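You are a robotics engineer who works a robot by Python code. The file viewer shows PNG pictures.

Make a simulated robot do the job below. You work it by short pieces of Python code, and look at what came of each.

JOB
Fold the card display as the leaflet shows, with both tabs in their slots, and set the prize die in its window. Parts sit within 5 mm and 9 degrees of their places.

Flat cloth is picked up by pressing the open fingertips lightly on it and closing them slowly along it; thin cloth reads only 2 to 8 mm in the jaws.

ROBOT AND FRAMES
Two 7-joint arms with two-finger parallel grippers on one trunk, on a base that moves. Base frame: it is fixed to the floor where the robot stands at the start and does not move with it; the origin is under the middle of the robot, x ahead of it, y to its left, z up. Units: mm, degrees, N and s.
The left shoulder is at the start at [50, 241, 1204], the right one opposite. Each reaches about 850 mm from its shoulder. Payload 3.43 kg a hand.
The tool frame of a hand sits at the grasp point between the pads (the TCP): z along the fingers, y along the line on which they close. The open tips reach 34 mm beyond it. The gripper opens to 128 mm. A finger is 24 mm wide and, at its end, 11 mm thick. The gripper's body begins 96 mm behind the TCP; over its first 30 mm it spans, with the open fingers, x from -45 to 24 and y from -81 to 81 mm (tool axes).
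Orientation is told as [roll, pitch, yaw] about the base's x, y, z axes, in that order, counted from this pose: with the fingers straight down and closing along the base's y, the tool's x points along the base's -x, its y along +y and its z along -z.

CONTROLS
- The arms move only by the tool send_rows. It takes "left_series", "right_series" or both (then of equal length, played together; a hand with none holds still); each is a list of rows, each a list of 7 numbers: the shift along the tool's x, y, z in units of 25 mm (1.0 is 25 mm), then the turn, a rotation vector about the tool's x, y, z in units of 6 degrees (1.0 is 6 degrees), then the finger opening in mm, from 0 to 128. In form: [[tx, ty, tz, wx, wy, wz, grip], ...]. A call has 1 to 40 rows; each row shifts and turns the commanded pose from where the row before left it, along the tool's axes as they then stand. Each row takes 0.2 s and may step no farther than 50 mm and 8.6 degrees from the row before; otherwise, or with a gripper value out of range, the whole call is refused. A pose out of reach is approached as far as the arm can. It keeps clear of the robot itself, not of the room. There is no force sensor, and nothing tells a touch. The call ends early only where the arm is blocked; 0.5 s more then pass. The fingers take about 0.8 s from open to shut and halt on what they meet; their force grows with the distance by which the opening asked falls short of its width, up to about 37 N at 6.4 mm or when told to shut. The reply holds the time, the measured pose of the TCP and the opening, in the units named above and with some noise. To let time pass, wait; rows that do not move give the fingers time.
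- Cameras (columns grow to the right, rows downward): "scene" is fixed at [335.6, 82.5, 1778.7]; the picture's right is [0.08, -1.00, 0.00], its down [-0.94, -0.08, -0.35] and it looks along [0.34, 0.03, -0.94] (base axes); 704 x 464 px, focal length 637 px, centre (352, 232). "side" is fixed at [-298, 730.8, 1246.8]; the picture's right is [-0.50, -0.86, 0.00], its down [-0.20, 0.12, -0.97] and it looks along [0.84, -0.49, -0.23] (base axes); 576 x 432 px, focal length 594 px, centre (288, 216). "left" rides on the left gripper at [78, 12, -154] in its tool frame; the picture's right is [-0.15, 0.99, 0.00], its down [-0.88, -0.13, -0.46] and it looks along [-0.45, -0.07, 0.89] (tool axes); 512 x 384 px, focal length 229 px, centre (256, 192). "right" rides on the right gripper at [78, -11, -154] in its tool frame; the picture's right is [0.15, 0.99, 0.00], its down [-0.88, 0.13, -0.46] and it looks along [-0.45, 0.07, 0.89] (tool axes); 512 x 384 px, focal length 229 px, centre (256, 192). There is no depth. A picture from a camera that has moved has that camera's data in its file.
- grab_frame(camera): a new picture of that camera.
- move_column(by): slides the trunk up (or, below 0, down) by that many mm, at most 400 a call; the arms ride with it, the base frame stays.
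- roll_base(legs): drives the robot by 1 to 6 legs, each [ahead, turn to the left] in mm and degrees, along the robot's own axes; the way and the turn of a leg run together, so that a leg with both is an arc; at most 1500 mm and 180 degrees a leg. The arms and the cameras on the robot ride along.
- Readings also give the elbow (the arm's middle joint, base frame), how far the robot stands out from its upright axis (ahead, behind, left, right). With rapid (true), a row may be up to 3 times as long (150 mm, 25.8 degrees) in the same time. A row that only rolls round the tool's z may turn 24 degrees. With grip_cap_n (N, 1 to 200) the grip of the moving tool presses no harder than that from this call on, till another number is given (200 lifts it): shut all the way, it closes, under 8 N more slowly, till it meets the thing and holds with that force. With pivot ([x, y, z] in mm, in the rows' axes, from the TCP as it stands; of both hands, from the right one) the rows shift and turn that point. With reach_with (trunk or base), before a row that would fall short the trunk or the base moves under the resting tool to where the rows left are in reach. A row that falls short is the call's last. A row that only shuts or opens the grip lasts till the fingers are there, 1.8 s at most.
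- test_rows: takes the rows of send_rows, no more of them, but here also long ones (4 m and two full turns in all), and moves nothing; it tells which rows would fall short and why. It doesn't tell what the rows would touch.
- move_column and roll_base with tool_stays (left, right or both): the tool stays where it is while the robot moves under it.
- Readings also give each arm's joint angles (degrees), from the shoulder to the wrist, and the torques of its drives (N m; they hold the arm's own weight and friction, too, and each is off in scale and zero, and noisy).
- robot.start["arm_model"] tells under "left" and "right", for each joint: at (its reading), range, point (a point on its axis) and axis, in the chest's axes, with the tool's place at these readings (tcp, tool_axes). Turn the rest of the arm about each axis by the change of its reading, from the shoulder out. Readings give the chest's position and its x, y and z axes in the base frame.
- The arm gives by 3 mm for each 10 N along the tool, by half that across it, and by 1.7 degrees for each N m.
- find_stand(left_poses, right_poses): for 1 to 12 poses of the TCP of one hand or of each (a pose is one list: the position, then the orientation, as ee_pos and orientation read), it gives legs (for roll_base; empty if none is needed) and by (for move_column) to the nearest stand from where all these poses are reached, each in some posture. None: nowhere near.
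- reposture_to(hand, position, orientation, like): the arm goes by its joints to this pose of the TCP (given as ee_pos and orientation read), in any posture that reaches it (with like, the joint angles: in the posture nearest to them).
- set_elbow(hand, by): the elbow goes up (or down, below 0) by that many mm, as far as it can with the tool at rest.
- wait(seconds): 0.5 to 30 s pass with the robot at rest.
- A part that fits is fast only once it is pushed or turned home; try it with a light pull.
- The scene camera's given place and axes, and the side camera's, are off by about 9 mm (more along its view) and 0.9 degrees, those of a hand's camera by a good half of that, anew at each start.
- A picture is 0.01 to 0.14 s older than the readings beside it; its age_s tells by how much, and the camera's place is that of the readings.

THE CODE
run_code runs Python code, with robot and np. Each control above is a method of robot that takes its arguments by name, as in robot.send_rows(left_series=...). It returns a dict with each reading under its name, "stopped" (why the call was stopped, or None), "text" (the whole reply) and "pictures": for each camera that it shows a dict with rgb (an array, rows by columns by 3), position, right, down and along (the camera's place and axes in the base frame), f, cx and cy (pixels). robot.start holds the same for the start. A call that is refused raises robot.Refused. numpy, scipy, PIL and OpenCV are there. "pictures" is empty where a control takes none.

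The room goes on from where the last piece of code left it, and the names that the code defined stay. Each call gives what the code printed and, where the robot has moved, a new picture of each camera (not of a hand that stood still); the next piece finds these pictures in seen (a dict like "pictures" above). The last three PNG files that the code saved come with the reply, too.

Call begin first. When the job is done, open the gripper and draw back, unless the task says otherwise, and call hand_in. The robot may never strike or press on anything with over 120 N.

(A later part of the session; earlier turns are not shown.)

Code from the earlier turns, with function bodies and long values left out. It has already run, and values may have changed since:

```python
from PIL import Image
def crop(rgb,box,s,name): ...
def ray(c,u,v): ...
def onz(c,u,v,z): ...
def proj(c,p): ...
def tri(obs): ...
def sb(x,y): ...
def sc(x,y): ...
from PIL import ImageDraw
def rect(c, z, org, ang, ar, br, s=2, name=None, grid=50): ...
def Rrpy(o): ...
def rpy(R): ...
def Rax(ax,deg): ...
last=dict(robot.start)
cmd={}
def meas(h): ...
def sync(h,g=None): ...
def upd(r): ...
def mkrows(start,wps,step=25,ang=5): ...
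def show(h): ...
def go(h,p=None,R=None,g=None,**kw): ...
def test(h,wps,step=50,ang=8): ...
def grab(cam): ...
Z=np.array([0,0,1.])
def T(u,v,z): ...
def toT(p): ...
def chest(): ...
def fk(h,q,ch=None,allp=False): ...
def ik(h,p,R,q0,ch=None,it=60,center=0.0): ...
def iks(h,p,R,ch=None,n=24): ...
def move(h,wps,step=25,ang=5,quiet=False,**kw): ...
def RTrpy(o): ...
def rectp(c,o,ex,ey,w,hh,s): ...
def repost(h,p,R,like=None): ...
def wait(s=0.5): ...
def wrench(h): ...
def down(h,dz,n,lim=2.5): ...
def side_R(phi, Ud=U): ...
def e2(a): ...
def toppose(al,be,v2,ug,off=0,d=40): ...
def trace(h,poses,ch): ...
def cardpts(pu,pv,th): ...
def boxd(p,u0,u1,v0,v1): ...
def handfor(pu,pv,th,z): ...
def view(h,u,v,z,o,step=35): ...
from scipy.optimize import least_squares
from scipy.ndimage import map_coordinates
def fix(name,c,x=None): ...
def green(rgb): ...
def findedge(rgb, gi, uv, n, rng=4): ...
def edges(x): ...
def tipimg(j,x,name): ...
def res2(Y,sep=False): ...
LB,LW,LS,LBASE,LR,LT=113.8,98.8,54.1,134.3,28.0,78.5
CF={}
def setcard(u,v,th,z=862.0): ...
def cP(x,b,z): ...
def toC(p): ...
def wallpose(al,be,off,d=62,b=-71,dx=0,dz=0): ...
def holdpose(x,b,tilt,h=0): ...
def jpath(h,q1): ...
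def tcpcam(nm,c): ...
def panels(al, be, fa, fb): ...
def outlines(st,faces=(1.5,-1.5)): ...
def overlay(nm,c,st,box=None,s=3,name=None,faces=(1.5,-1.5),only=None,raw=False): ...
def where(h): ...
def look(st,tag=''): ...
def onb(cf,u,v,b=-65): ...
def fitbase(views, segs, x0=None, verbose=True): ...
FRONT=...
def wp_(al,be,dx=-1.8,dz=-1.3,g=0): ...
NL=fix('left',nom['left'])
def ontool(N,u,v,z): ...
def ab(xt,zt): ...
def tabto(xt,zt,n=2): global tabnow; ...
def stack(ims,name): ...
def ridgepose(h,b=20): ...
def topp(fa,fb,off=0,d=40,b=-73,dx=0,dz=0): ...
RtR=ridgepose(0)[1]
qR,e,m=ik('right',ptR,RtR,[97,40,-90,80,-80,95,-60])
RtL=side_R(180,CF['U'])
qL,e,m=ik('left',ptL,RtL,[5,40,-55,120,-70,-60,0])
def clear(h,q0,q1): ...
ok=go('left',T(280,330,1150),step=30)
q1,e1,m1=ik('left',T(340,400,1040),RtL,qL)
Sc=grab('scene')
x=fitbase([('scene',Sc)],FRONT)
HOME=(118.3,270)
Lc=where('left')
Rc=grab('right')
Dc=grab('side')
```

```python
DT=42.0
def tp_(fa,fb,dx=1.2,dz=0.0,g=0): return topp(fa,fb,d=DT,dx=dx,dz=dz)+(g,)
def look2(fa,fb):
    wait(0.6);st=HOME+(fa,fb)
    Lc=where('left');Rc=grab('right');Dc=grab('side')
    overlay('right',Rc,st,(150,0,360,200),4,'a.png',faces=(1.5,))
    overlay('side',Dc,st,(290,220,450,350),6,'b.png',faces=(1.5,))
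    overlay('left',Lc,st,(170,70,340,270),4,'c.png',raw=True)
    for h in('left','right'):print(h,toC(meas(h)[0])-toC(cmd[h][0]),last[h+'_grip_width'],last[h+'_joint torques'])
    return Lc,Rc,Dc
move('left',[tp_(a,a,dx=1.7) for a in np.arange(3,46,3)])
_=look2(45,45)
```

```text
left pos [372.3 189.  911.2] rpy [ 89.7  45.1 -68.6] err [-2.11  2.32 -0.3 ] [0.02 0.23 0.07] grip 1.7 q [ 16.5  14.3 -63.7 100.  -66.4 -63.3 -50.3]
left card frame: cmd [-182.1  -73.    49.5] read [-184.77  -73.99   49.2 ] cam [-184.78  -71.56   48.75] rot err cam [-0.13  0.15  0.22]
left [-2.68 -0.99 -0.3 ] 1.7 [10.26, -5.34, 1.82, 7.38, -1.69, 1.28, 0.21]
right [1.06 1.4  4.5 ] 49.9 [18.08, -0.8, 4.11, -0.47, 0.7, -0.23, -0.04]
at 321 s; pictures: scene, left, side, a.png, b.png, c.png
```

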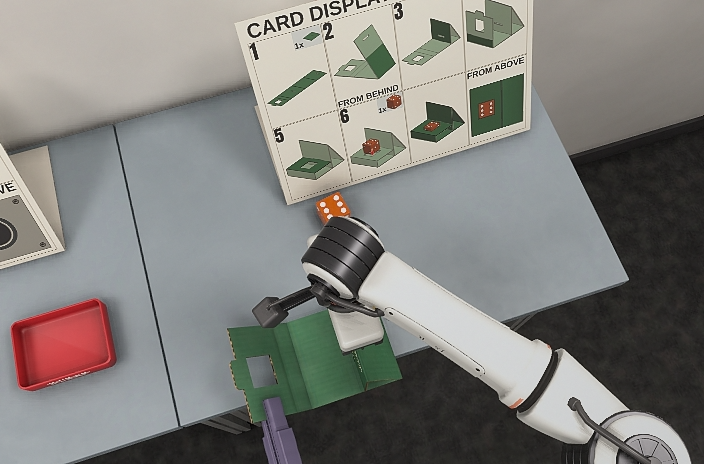

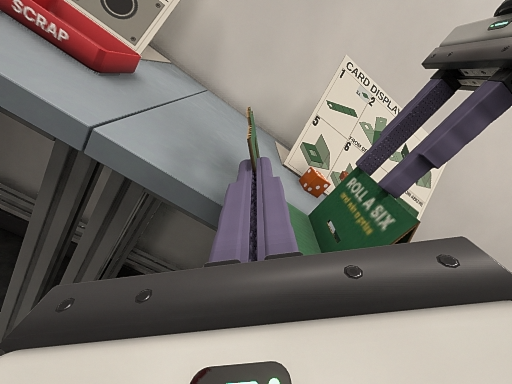

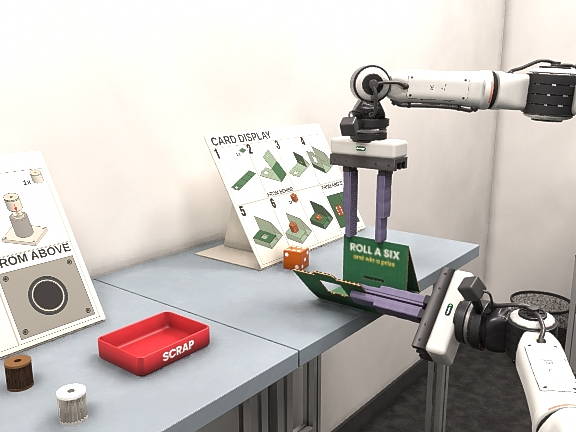

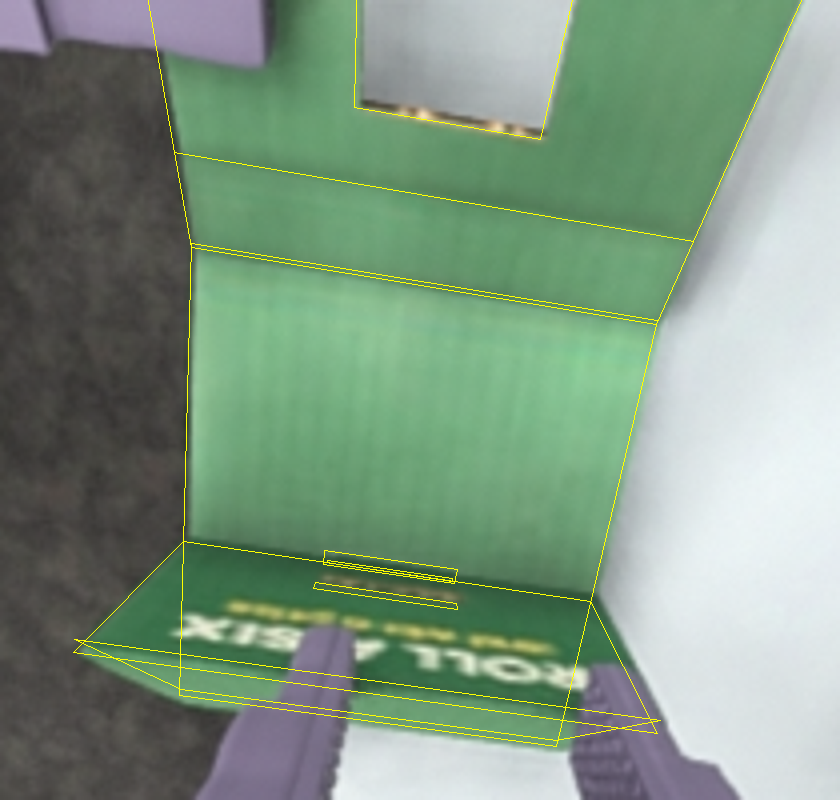

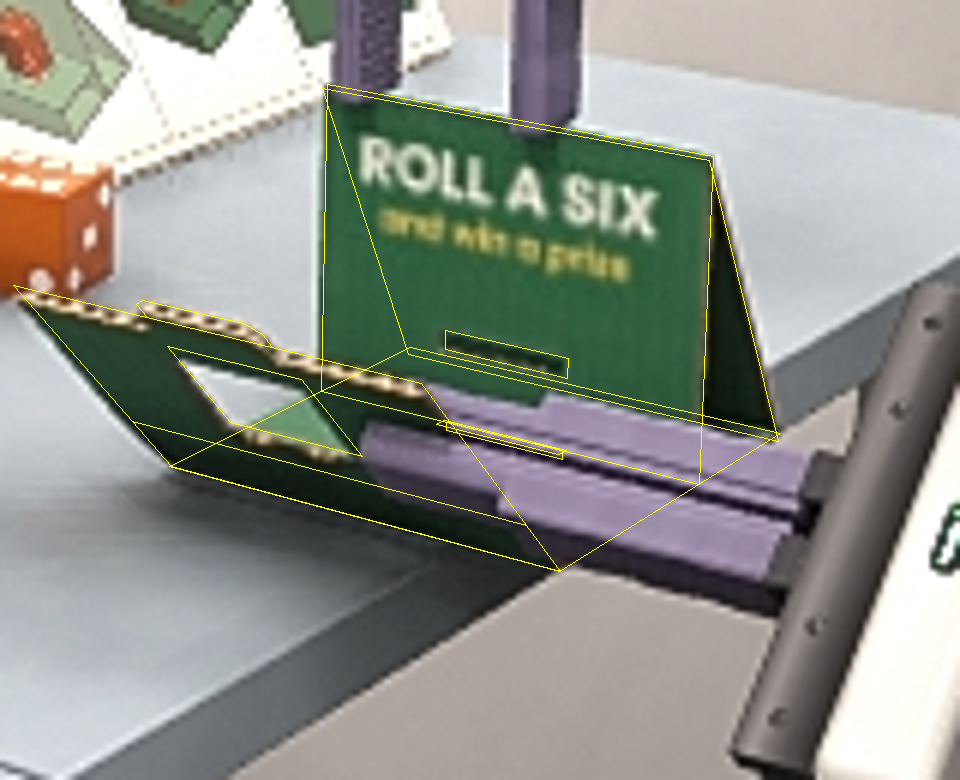

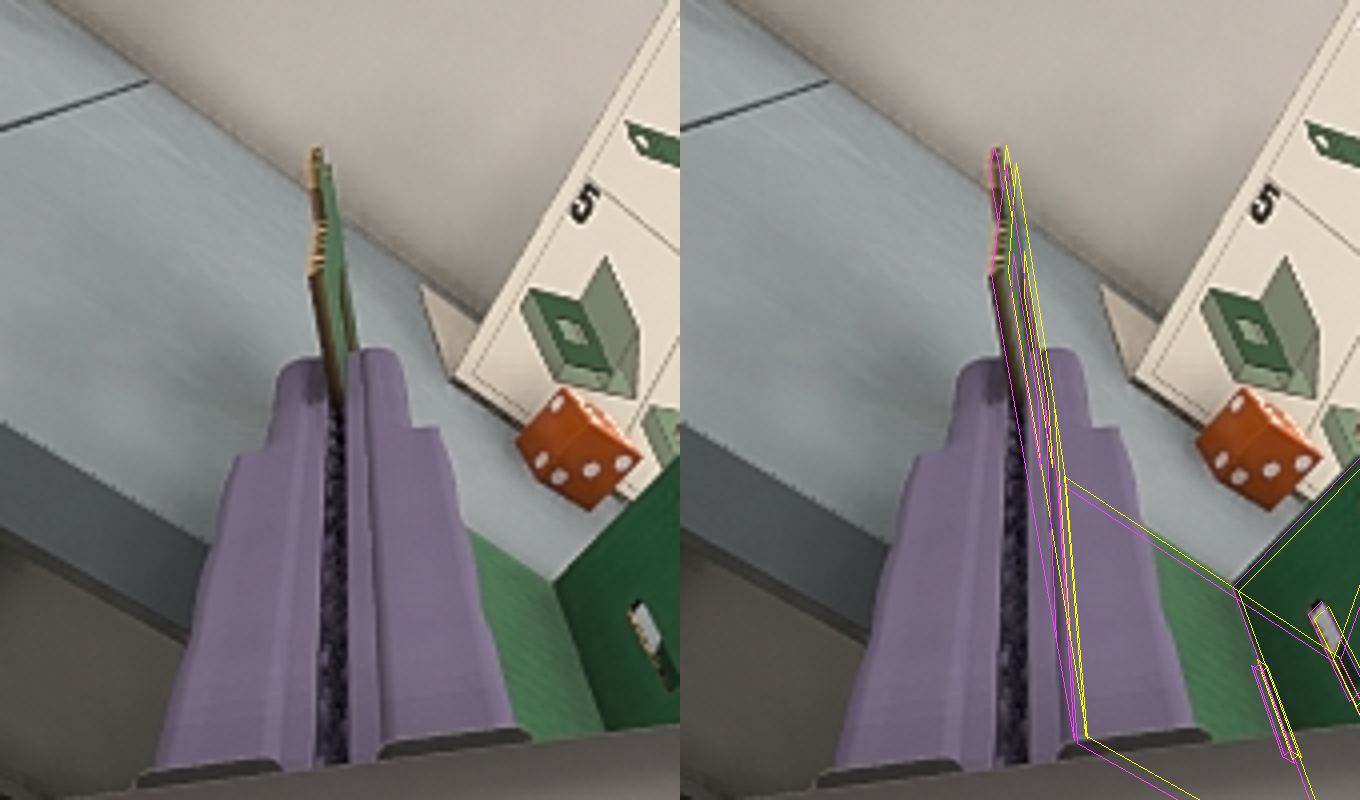

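```python
move('left',[tp_(a,a,dx=2.0) for a in np.arange(48,94,3)])
_=look2(93,93)
```

```text
left pos [393.3 137.8 933.1] rpy [-85.   86.9 117.1] err [-0.74  0.85  1.2 ] [-0.02  0.28  0.56] grip 1.7 q [  23.7    7.   -70.9   95.8  -62.6  -71.5 -100.5]
left card frame: cmd [-128.64  -73.     69.9 ] read [-129.57  -73.32   71.1 ] cam [-130.71  -73.09   69.28] rot err cam [-0.23  0.27  0.45]
left [-0.93 -0.32  1.2 ] 1.7 [10.17, -6.69, 1.54, 7.11, -1.65, 1.33, 0.11]
right [1.04 1.08 4.1 ] 49.9 [18.54, -1.01, 4.17, -0.53, 0.56, -0.36, -0.01]
at 325 s; pictures: scene, left, side, a.png, b.png, c.png
```

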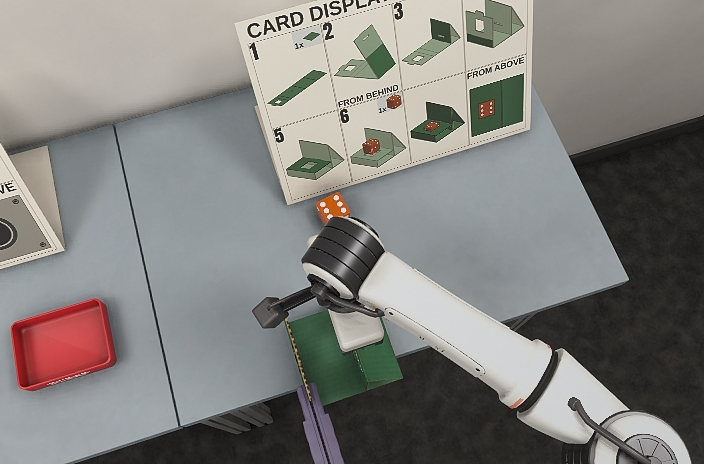

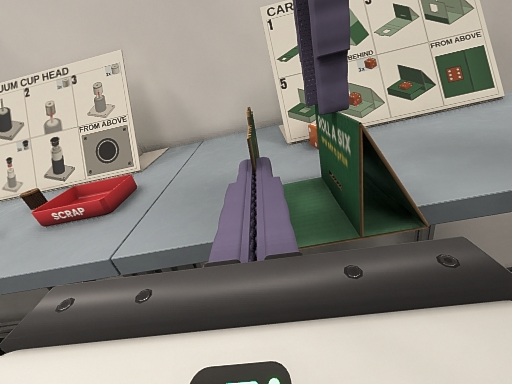

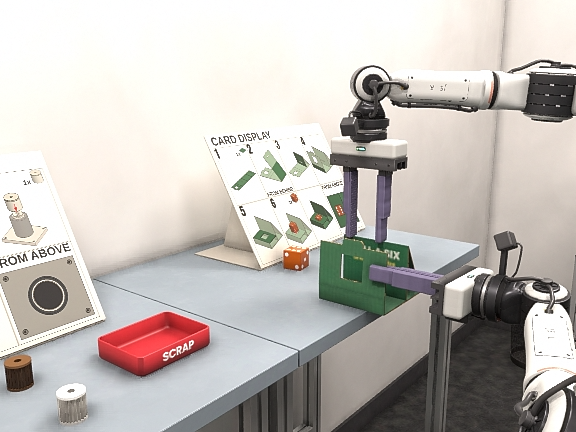

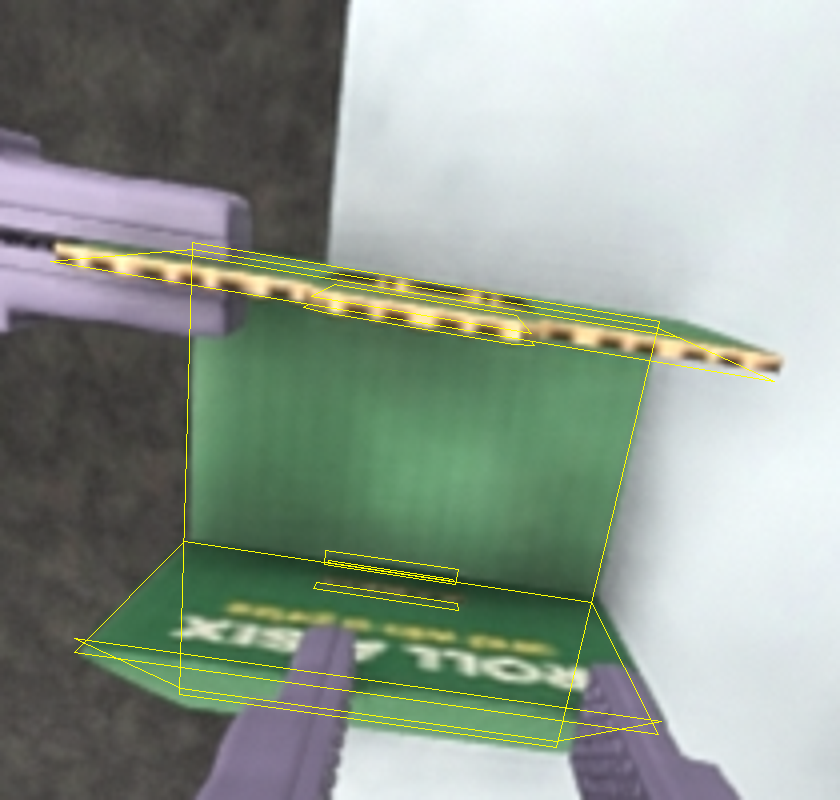

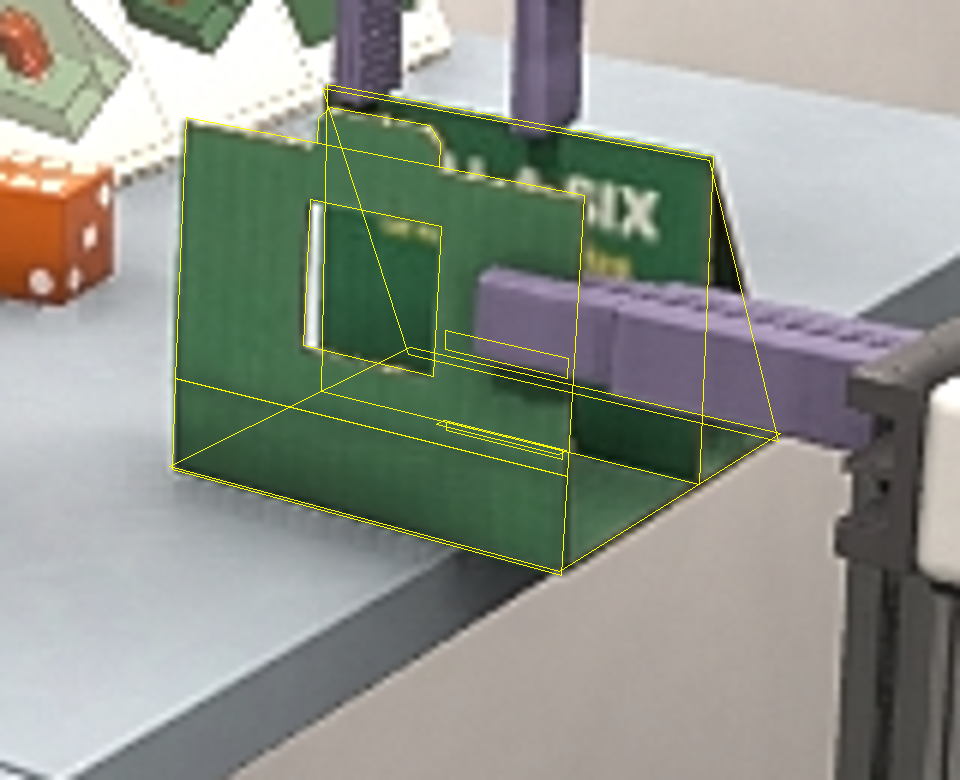

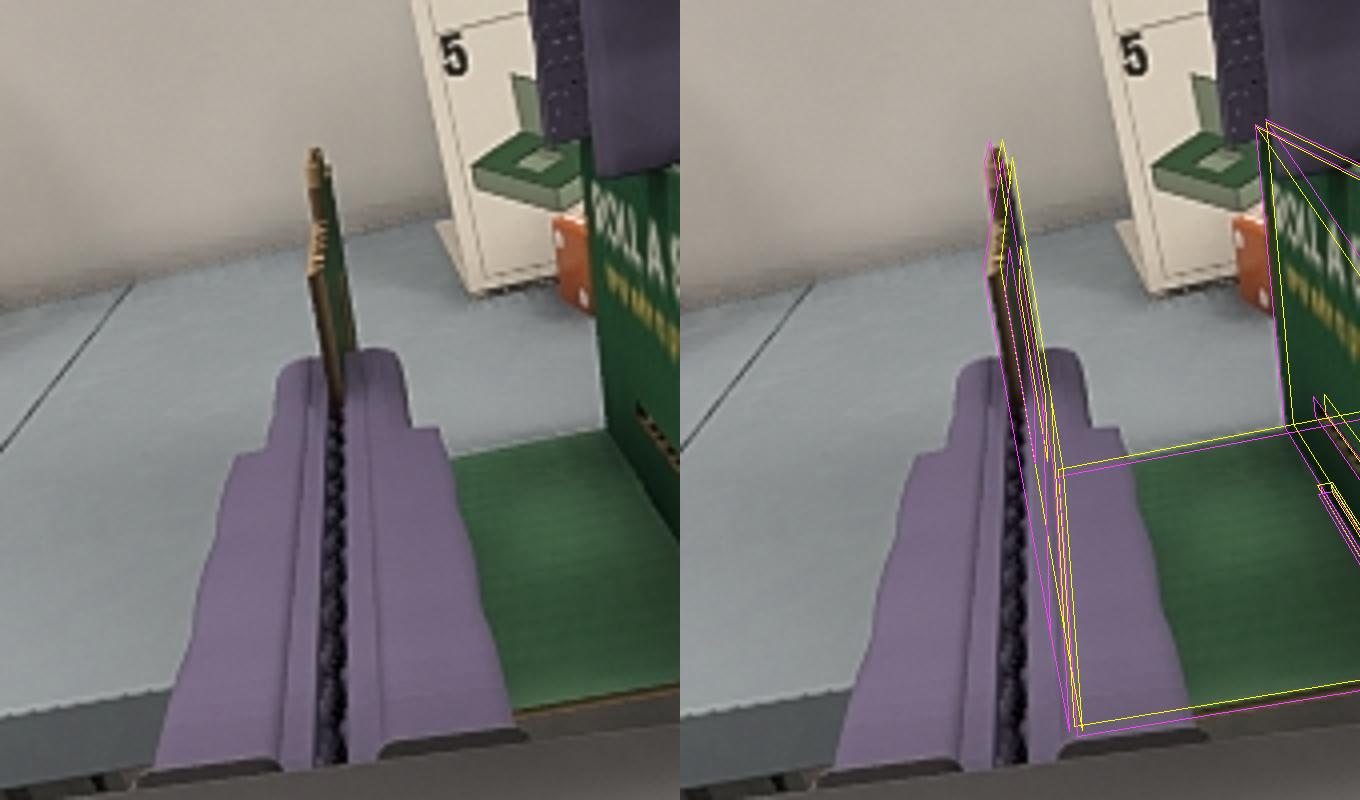

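```python
w=[tp_(a,b,dx=1.5) for a,b in zip(np.linspace(92,80,12),np.linspace(97,130,12))]
w+=[tp_(a,b,dx=1.2) for a,b in zip(np.linspace(79,68,11),np.linspace(133,160,11))]
move('left',w)
Lc,Rc,Dc=look2(68,160)
```

```text
left pos [403.7 112.1 904.6] rpy [-90.   20.4 111.1] err [ 0.66 -2.05  2.27] [-0.37 -0.15 -0.44] grip 1.7 q [  31.9    4.6  -82.7   86.8  -58.3  -77.9 -156.8]
left card frame: cmd [-104.12  -73.     40.33] read [-102.23  -73.25   42.4 ] cam [-105.14  -72.44   42.79] rot err cam [ 0.03 -0.31 -0.33]
left [ 1.89 -0.25  2.07] 1.7 [8.6, -3.4, 3.15, 4.03, -1.08, -0.89, -0.07]
right [-2.46 -0.44  4.5 ] 49.8 [19.86, 2.88, 2.99, -1.33, -0.89, 0.16, -0.1]
at 331 s; pictures: scene, left, side, a.png, b.png, c.png
```

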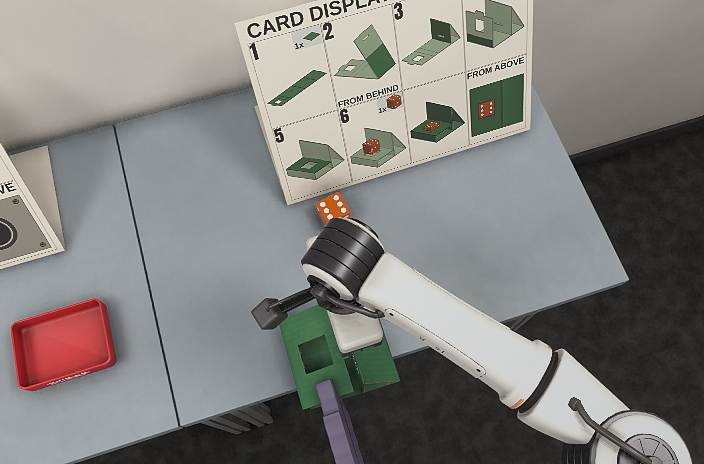

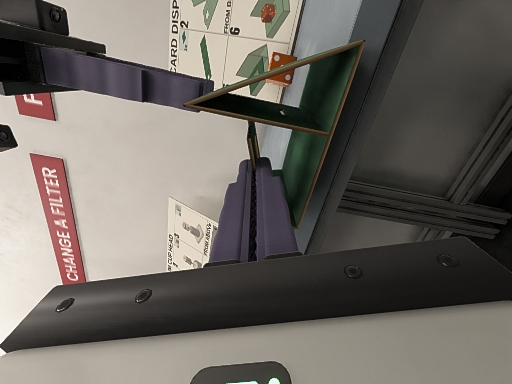

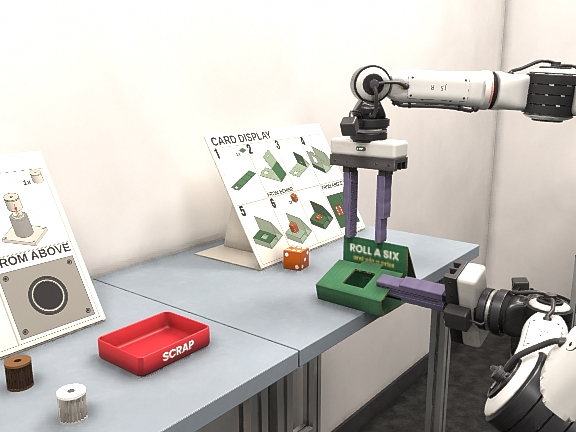

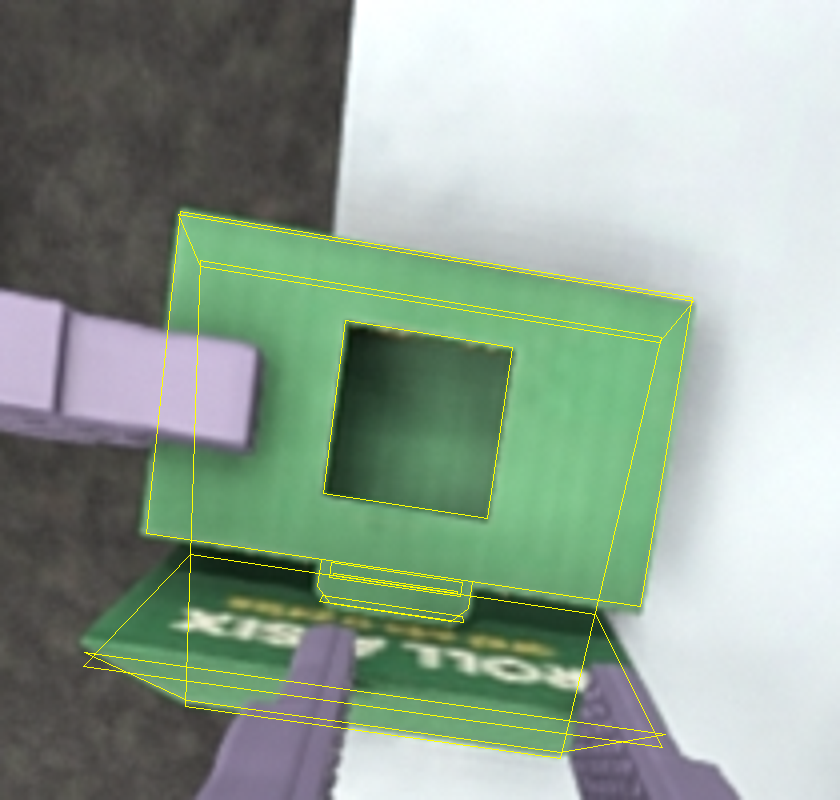

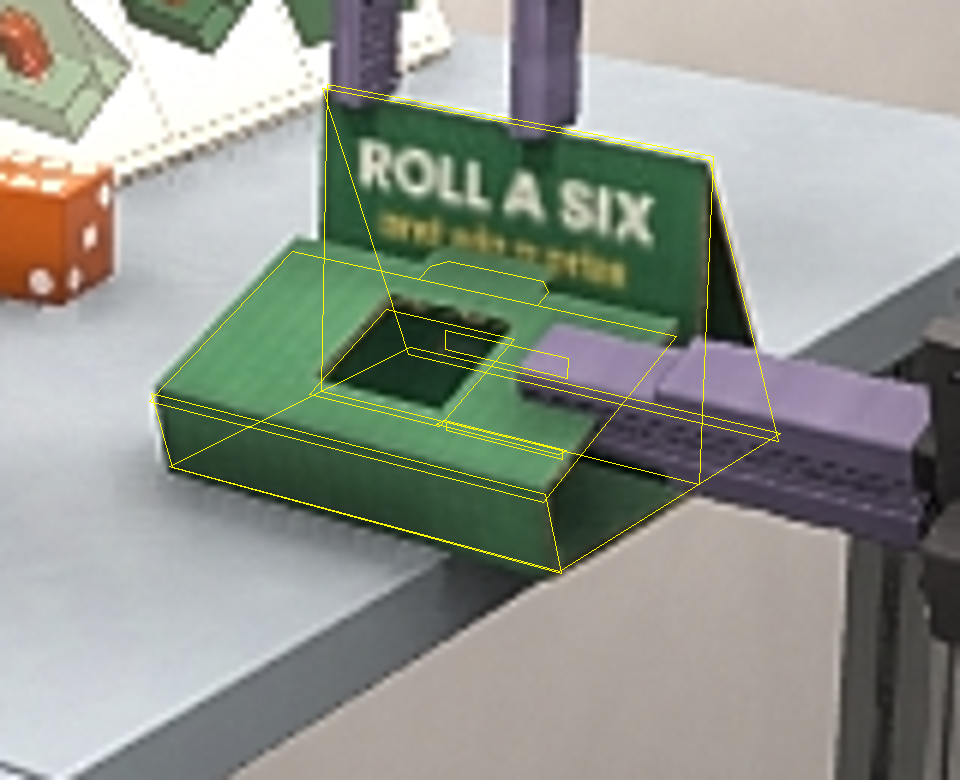

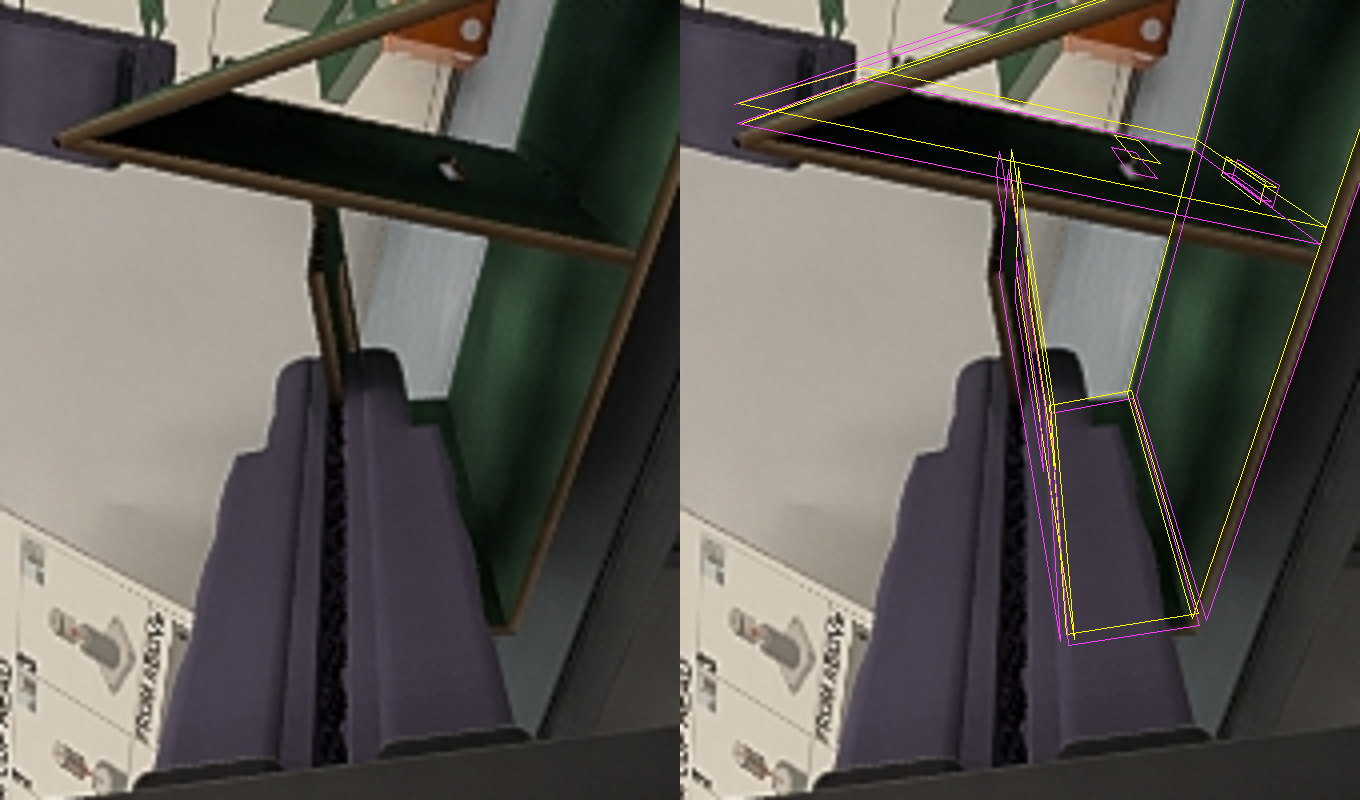

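```python
def brownpt(rgb,uv,n,rng=6):
    f=rgb.astype(float);br=(f[...,0]-f[...,2])*0.5+(f[...,0]-f[...,1])
    t=np.arange(-rng,rng+.01,0.25);xy=uv[None]+t[:,None]*n[None]-0.5
    g=map_coordinates(br,[xy[:,1],xy[:,0]],order=1)
    i=np.argmax(g)
    if g[i]<14 or i<4 or i>len(t)-5:return None
    w=np.clip(g-0.5*g[i],0,None)*(np.abs(t-t[i])<4)
    return (w*t).sum()/w.sum()
def relfit(c,guess,draw=None):
    # tool frame of the left hand; x=(x0,y0,rot,zplane): crease 2 and the base's X direction
    segs=[((-54.1,10),(-54.1,42)),((-54.1,58),(-54.1,85)),((-8,0),(-46,0)),((-62,0),(-122,0)),(tuple(12*e2(118.3)),tuple(95*e2(118.3)))]
    Q=np.array([np.array(a)+(np.array(b)-a)*t for a,b in segs for t in np.linspace(0,1,12)])
    Dn=np.array([(np.array(b)-a)/np.linalg.norm(np.array(b)-a) for a,b in segs for t in range(12)])
    def P3(x,Q):
        ex=e2(x[2]);ez=e2(x[2]-90)
        q=x[:2]+Q[:,:1]*ex+Q[:,1:2]*ez
        return np.c_[q,np.full(len(q),x[3])]
    x=np.array(guess,float)
    for rng in(8,5,4):
        uv=proj(NL,P3(x,Q));tg=proj(NL,P3(x,Q+Dn))-uv;n=np.stack([tg[:,1],-tg[:,0]],1);n/=np.linalg.norm(n,axis=1)[:,None]
        o=[(i,brownpt(c['rgb'],uv[i],n[i],rng)) for i in range(len(Q))];o=[(i,t) for i,t in o if t is not None]
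        idx=np.array([i for i,t in o]);m=uv[idx]+np.array([t for i,t in o])[:,None]*n[idx]
        s=least_squares(lambda x:np.r_[((proj(NL,P3(x,Q[idx]))-m)*n[idx]).sum(1),(x[3]-8)*1.0],x,loss='soft_l1',f_scale=0.4);x=s.x
    ex=e2(x[2]);ez=e2(x[2]-90)
    toB=lambda p:np.array([(np.array(p)-x[:2])@ex,(np.array(p)-x[:2])@ez])
    if draw:
        box=(170,20,380,250);im=Image.fromarray(c['rgb']).crop(box).resize((840,920),Image.BICUBIC);d=ImageDraw.Draw(im)
        for q in (proj(NL,P3(x,Q))-box[:2])*4:d.ellipse([q[0]-1.5,q[1]-1.5,q[0]+1.5,q[1]+1.5],fill=(255,255,0))
        for sz in(24.4,30.6):
            for b in(-21,21):
                for xx in(-52.6,):
                    p3=P3(x,np.array([[xx,sz]]))[0]+[0,0,65+b];q=(proj(NL,p3)-box[:2])*4;d.ellipse([q[0]-1.5,q[1]-1.5,q[0]+1.5,q[1]+1.5],fill=(255,0,0))
        im.save(draw)
    return x,toB,len(idx),np.sqrt((s.fun**2).mean())
def guess_rel():
    p,R=cmd['left'][:2];o=R.T@(cP(0,-65,0)-p);ex=R.T@CF['X'];ez=R.T@Z
    return [o[0],o[1],np.degrees(np.arctan2(ex[1],ex[0])),8]
print(guess_rel(),cmd['left'][1].T@Z)
xr,toB,n,rms=relfit(Lc,guess_rel(),'a.png');print(xr,n,rms)
sh=ontool(NL,249.2,138.2,xr[3]);print('shoulder in tool',sh)
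SH=np.array([sh[0],sh[1]])
def report(c,draw=None):
    xr,toB,n,rms=relfit(c,guess_rel(),draw)
    tip=toB(SH+[11,0]);c4=toB(SH-[LT,0]);fb=np.degrees(np.arctan2(*(tip-c4)[::-1]))
    r=c4-[-LBASE,0]
    print('tip',tip,'shoulder',toB(SH),'crease4',c4,'fb %.1f fa %.1f riser %.1f'%(180-fb,180-np.degrees(np.arctan2(r[1],r[0])),np.linalg.norm(r)),'zpl %.1f n %d rms %.2f'%(xr[3],n,rms))
    return tip,c4
report(Lc)
print('model tip',np.array([-LBASE,0])+LR*e2(112)+(LT+11)*e2(20))
test('left',[tp_(66,170),tp_(66,178),tp_(78,180),tp_(90,180)])
```

```text
[np.float64(84.05027373427421), np.float64(73.50582423318096), np.float64(19.99999999999999), 8] [ 0.34 -0.94 -0.  ]
[80.36 75.35 20.31  6.89] 57 0.44734836134925693
shoulder in tool [36.33  0.58  6.89]
tip [-56.92  58.66] shoulder [-67.24  54.84] crease4 [-140.86   27.6 ] fb 159.7 fa 76.6 riser 28.4 zpl 6.9 n 57 rms 0.45
model tip [-60.69  56.57]
5 every row is in reach
at 331 s; pictures: scene, side, a.png
```

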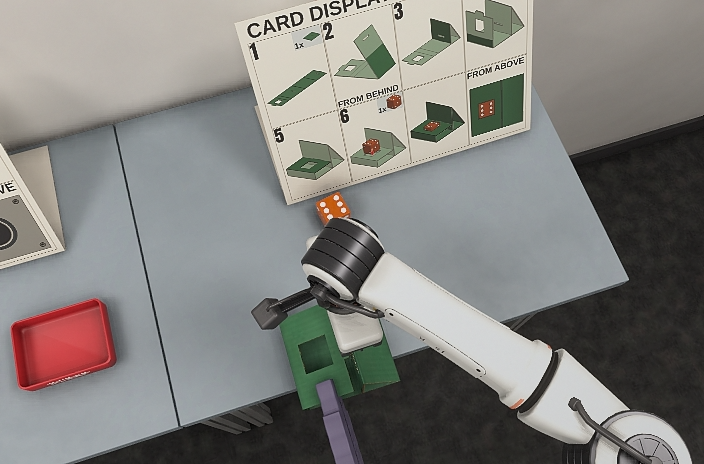

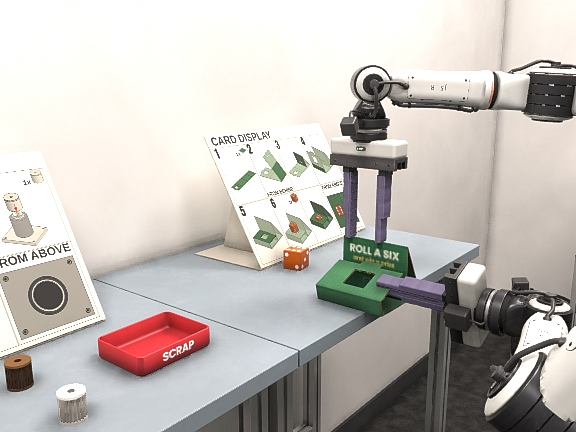

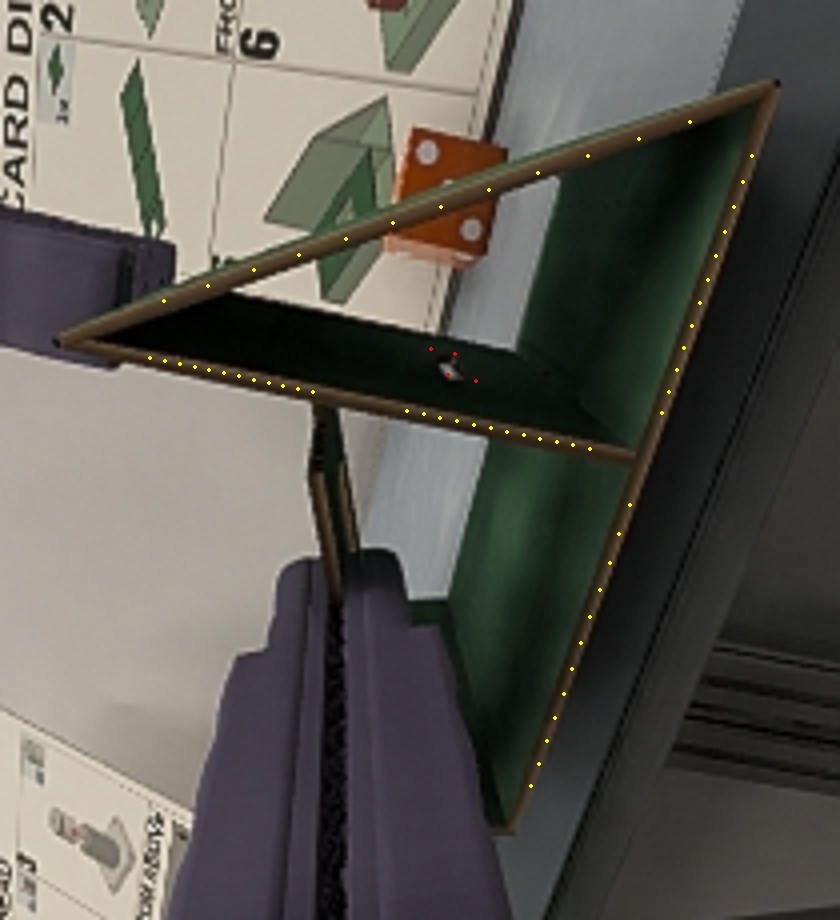

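```python
go('right',cmd['right'][0]-Z*2.5,step=1.5,quiet=True)
st={'fa':68,'fb':160,'dx':1.2,'dz':0.0}
def front(fa,fb,dx,dz,n=3,draw=None):
    new={'fa':fa,'fb':fb,'dx':dx,'dz':dz}
    w=[tp_(**{k:st[k]+(new[k]-st[k])*i/n for k in st}) for i in range(1,n+1)]
    ok=move('left',w,quiet=True);st.update(new);wait(0.6)
    c=grab('left');print('cmd',new);r=report(c,draw)
    for h in('left','right'):print('  ',h,toC(meas(h)[0])-toC(cmd[h][0]),last[h+'_grip_width'],last[h+'_joint torques'],last[h+'_joint angles'][6])
    return r
front(68,160,-2.5,-0.6)
front(67,166,-2.5,-0.6,draw='a.png')
```

```text
cmd {'fa': 68, 'fb': 160, 'dx': -2.5, 'dz': -0.6}
tip [-59.63  57.35] shoulder [-69.95  53.54] crease4 [-143.59   26.35] fb 159.7 fa 70.6 riser 27.9 zpl 5.7 n 57 rms 0.44
   left [2.08 0.38 1.37] 1.7 [8.79, -3.13, 3.31, 3.83, -1.12, -0.89, -0.04] -156.6
   right [-2.52 -0.31  6.9 ] 49.8 [17.75, 2.85, 2.16, -1.65, -1.06, 0.07, -0.11] -51.0
cmd {'fa': 67, 'fb': 166, 'dx': -2.5, 'dz': -0.6}
tip [-56.95  47.95] shoulder [-67.63  45.31] crease4 [-143.84   26.49] fb 166.1 fa 70.2 riser 28.2 zpl 5.7 n 59 rms 0.56
   left [2.57 1.58 1.17] 1.7 [9.22, -3.26, 3.55, 3.78, -1.15, -0.78, -0.04] -161.8
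   right [-2.52 -0.31  6.9 ] 49.8 [17.69, 2.46, 2.0, -1.53, -1.07, 0.11, -0.13] -51.1
at 334 s; pictures: scene, left, side, a.png
```

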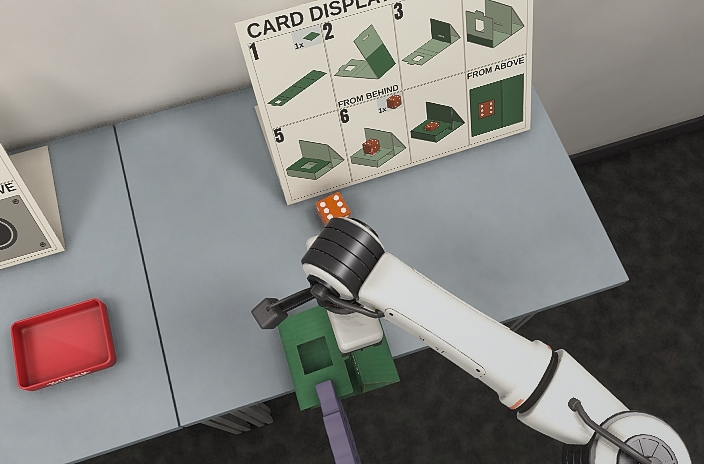

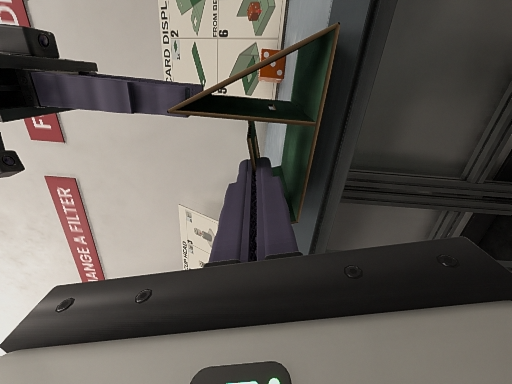

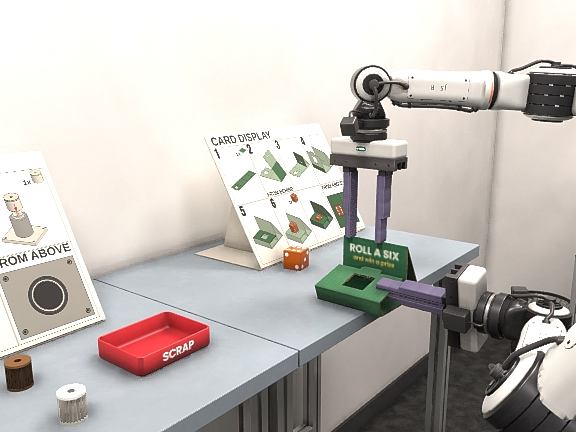

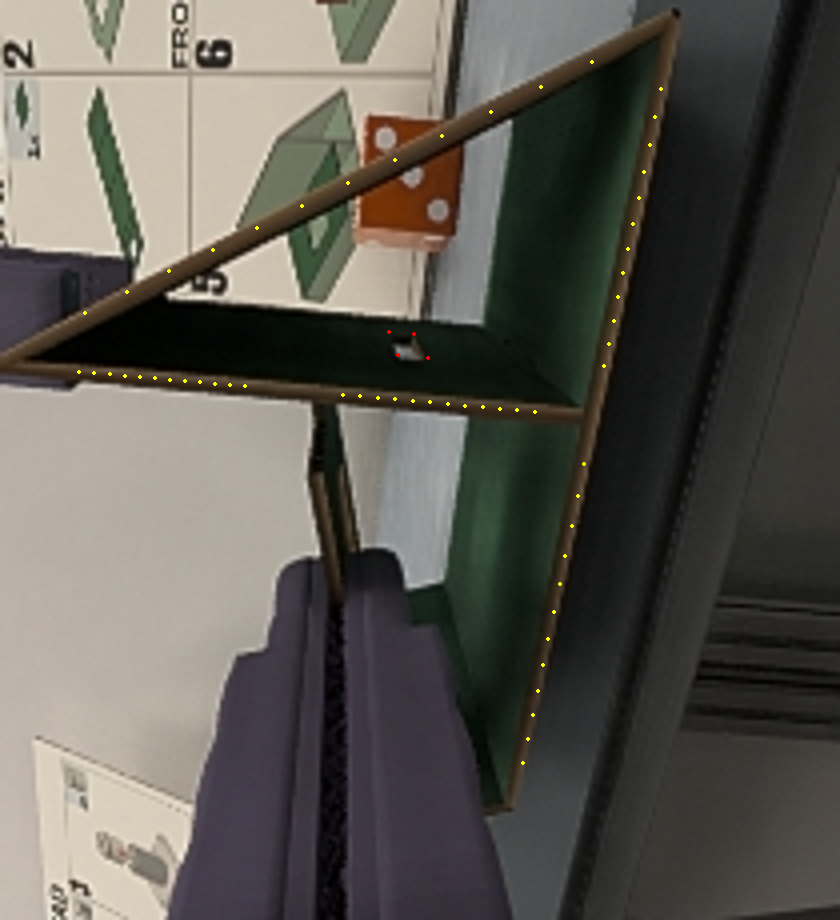

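```python
front(65,170,-3.3,-0.6)
r=front(65,173,-3.3,-0.6,n=2)
if last['left_grip_width']<2.3: r=front(65,175.5,-3.3,-0.6,n=2,draw='a.png')
Rc=grab('right');crop(Rc['rgb'],(170,100,330,190),7,'b.png')
Dc=grab('side');crop(Dc['rgb'],(330,250,420,310),10,'c.png')
```

```text
cmd {'fa': 65, 'fb': 170, 'dx': -3.3, 'dz': -0.6}
tip [-57.83  41.59] shoulder [-68.66  39.63] crease4 [-145.92   25.72] fb 169.8 fa 65.7 riser 28.2 zpl 5.4 n 60 rms 0.52
   left [ 1.77 -0.47  0.83] 1.7 [9.65, -2.6, 3.69, 4.14, -1.37, -1.19, -0.11] -164.9
   right [-2.52 -0.31  6.9 ] 49.9 [17.54, 2.69, 2.28, -1.72, -1.15, 0.1, -0.13] -51.0
cmd {'fa': 65, 'fb': 173, 'dx': -3.3, 'dz': -0.6}
tip [-56.97  36.84] shoulder [-67.89  35.48] crease4 [-145.79   25.8 ] fb 172.9 fa 66.0 riser 28.2 zpl 5.3 n 60 rms 0.53
   left [2.41 0.87 1.  ] 1.7 [9.92, -2.65, 3.67, 3.74, -1.15, -0.91, -0.04] -167.1
   right [-2.5  -0.53  6.9 ] 49.8 [15.7, 2.95, 1.53, -1.3, -0.78, 0.52, -0.14] -50.7
cmd {'fa': 65, 'fb': 175.5, 'dx': -3.3, 'dz': -0.6}
tip [-56.59  32.9 ] shoulder [-67.55  32.02] crease4 [-145.81   25.78] fb 175.4 fa 65.9 riser 28.2 zpl 5.2 n 60 rms 0.53
   left [ 2.9  -0.15  0.33] 1.7 [10.1, -3.21, 3.71, 3.79, -1.29, -0.96, -0.03] -169.3
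   right [-2.41 -0.57  6.9 ] 49.9 [15.87, 2.7, 1.52, -1.3, -0.82, 0.5, -0.16] -50.7
at 338 s; pictures: scene, left, side, a.png, b.png, c.png
```

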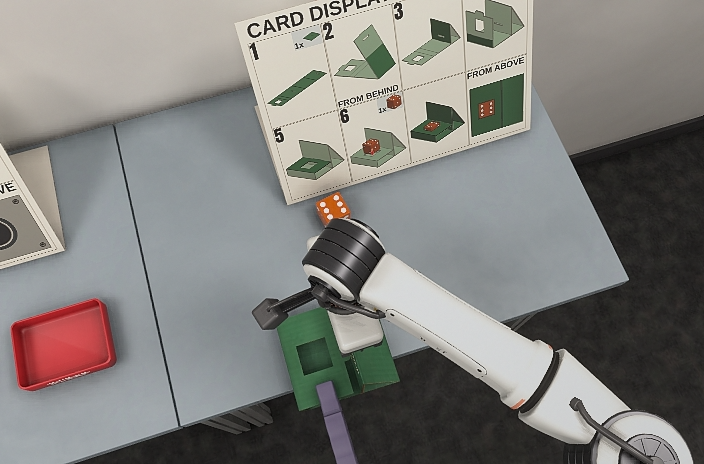

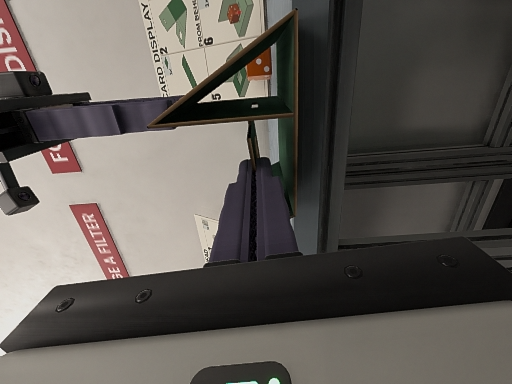

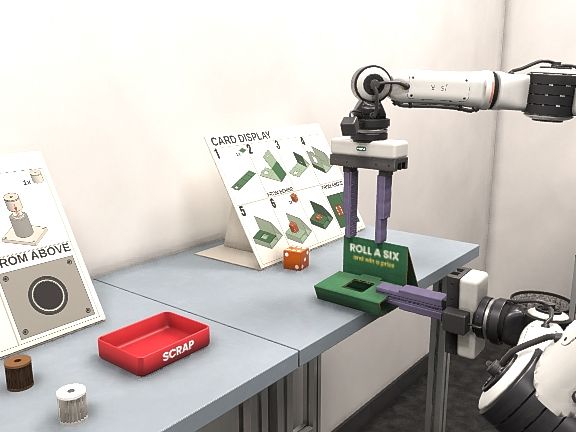

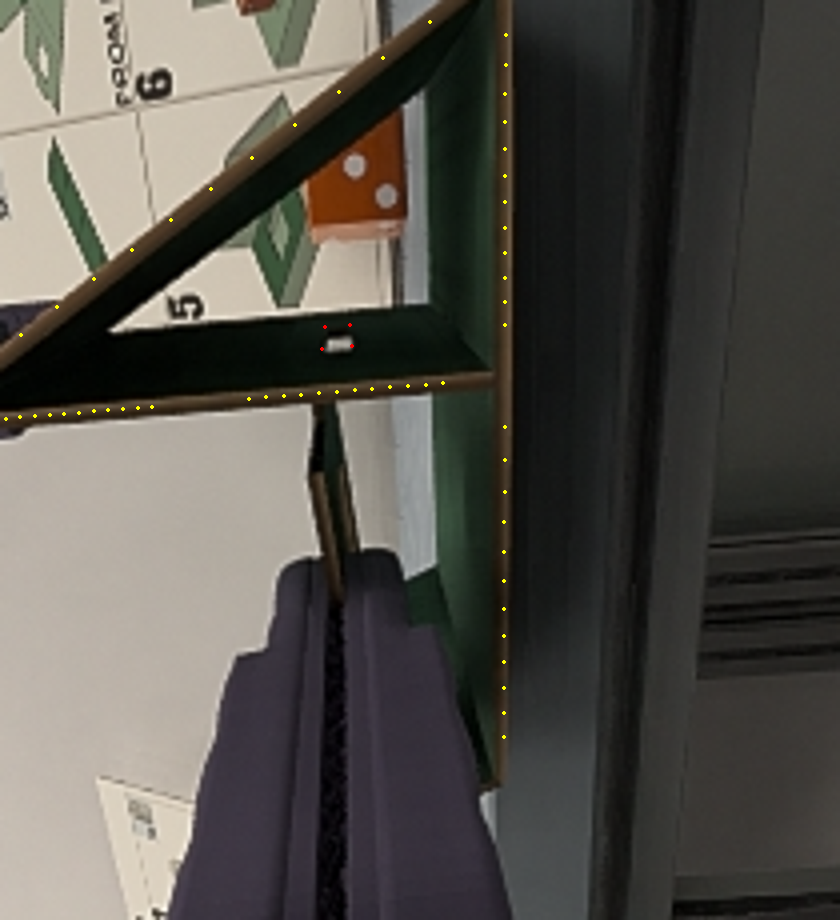

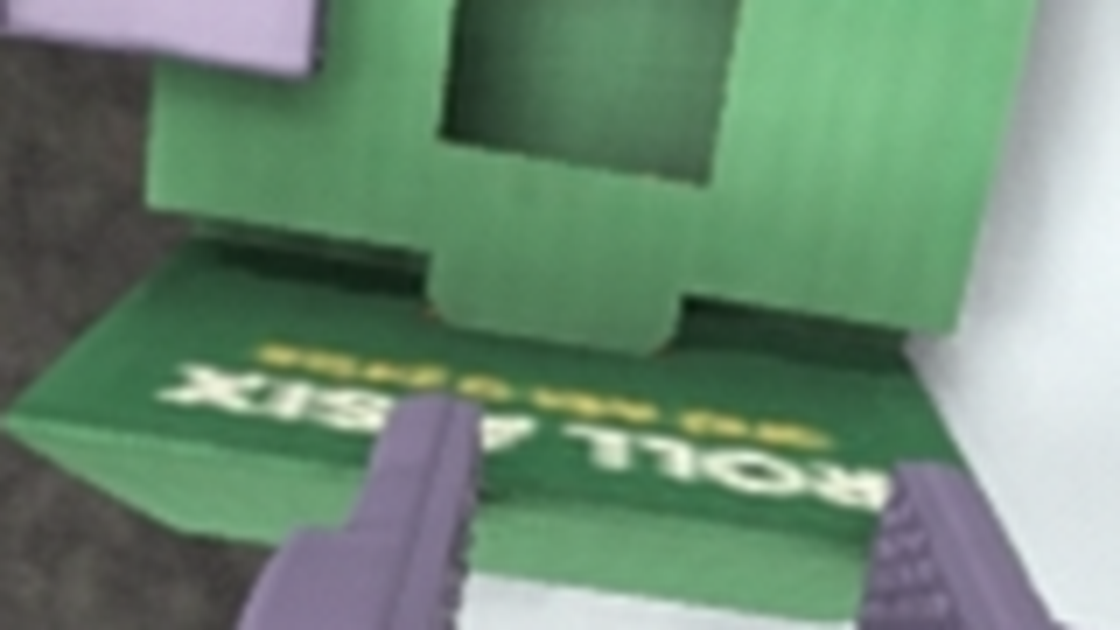

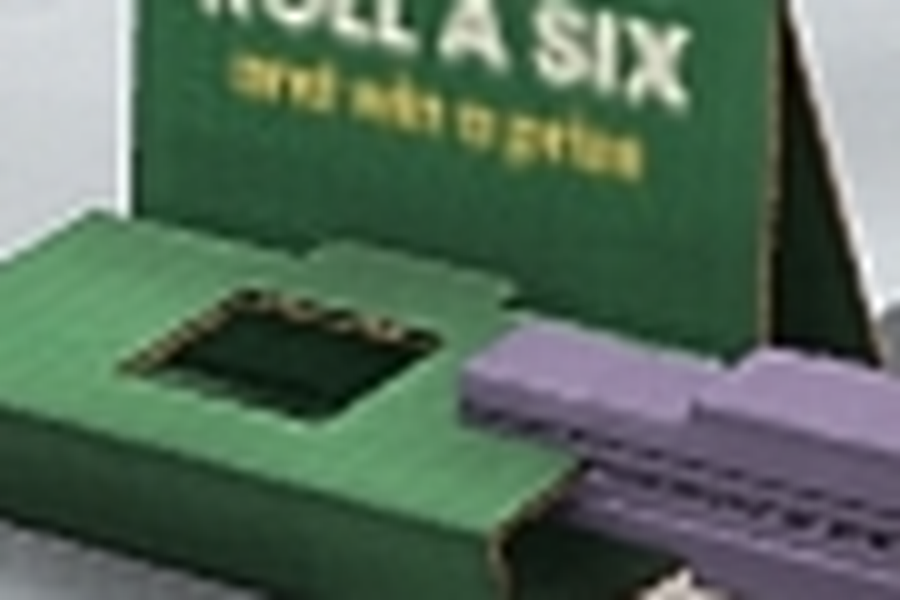

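```python
q=np.array(last['left_joint angles']);print(q,last['left_elbow'])
for dq in(-20,-10,0,10):
    q2,e,m=ik('left',*cmd['left'][:2],q+np.array([-dq*0.8,0,dq*1.5,0,-dq,0,0]));print(q2,round(e,1),fk('left',q2,None,True)[2][3])
test('left',[tp_(66,178.7,-3.3,-0.6),tp_(78,179.5,-2,-0.6),tp_(90,180.3,0,-0.6)])
```

```text
[  33.2    5.   -85.5   84.8  -57.5  -78.8 -169.3] [14.3, 276.9, 939.9]
[  48.67    3.67 -104.33   84.59  -41.06  -91.32 -158.78] 0.0 [ 70.39 291.69 989.03]
[  41.03    4.97  -94.99   84.59  -49.45  -85.66 -164.39] 0.0 [ 42.64 287.02 962.4 ]
[  33.11    4.99  -85.36   84.59  -57.52  -79.11 -169.28] 0.0 [ 13.55 274.86 938.53]
[  27.89    4.27  -78.99   84.59  -62.68  -74.41 -172.  ] 0.3 [ -5.62 262.87 925.01]
3 every row is in reach
at 338 s; pictures: scene, side
```

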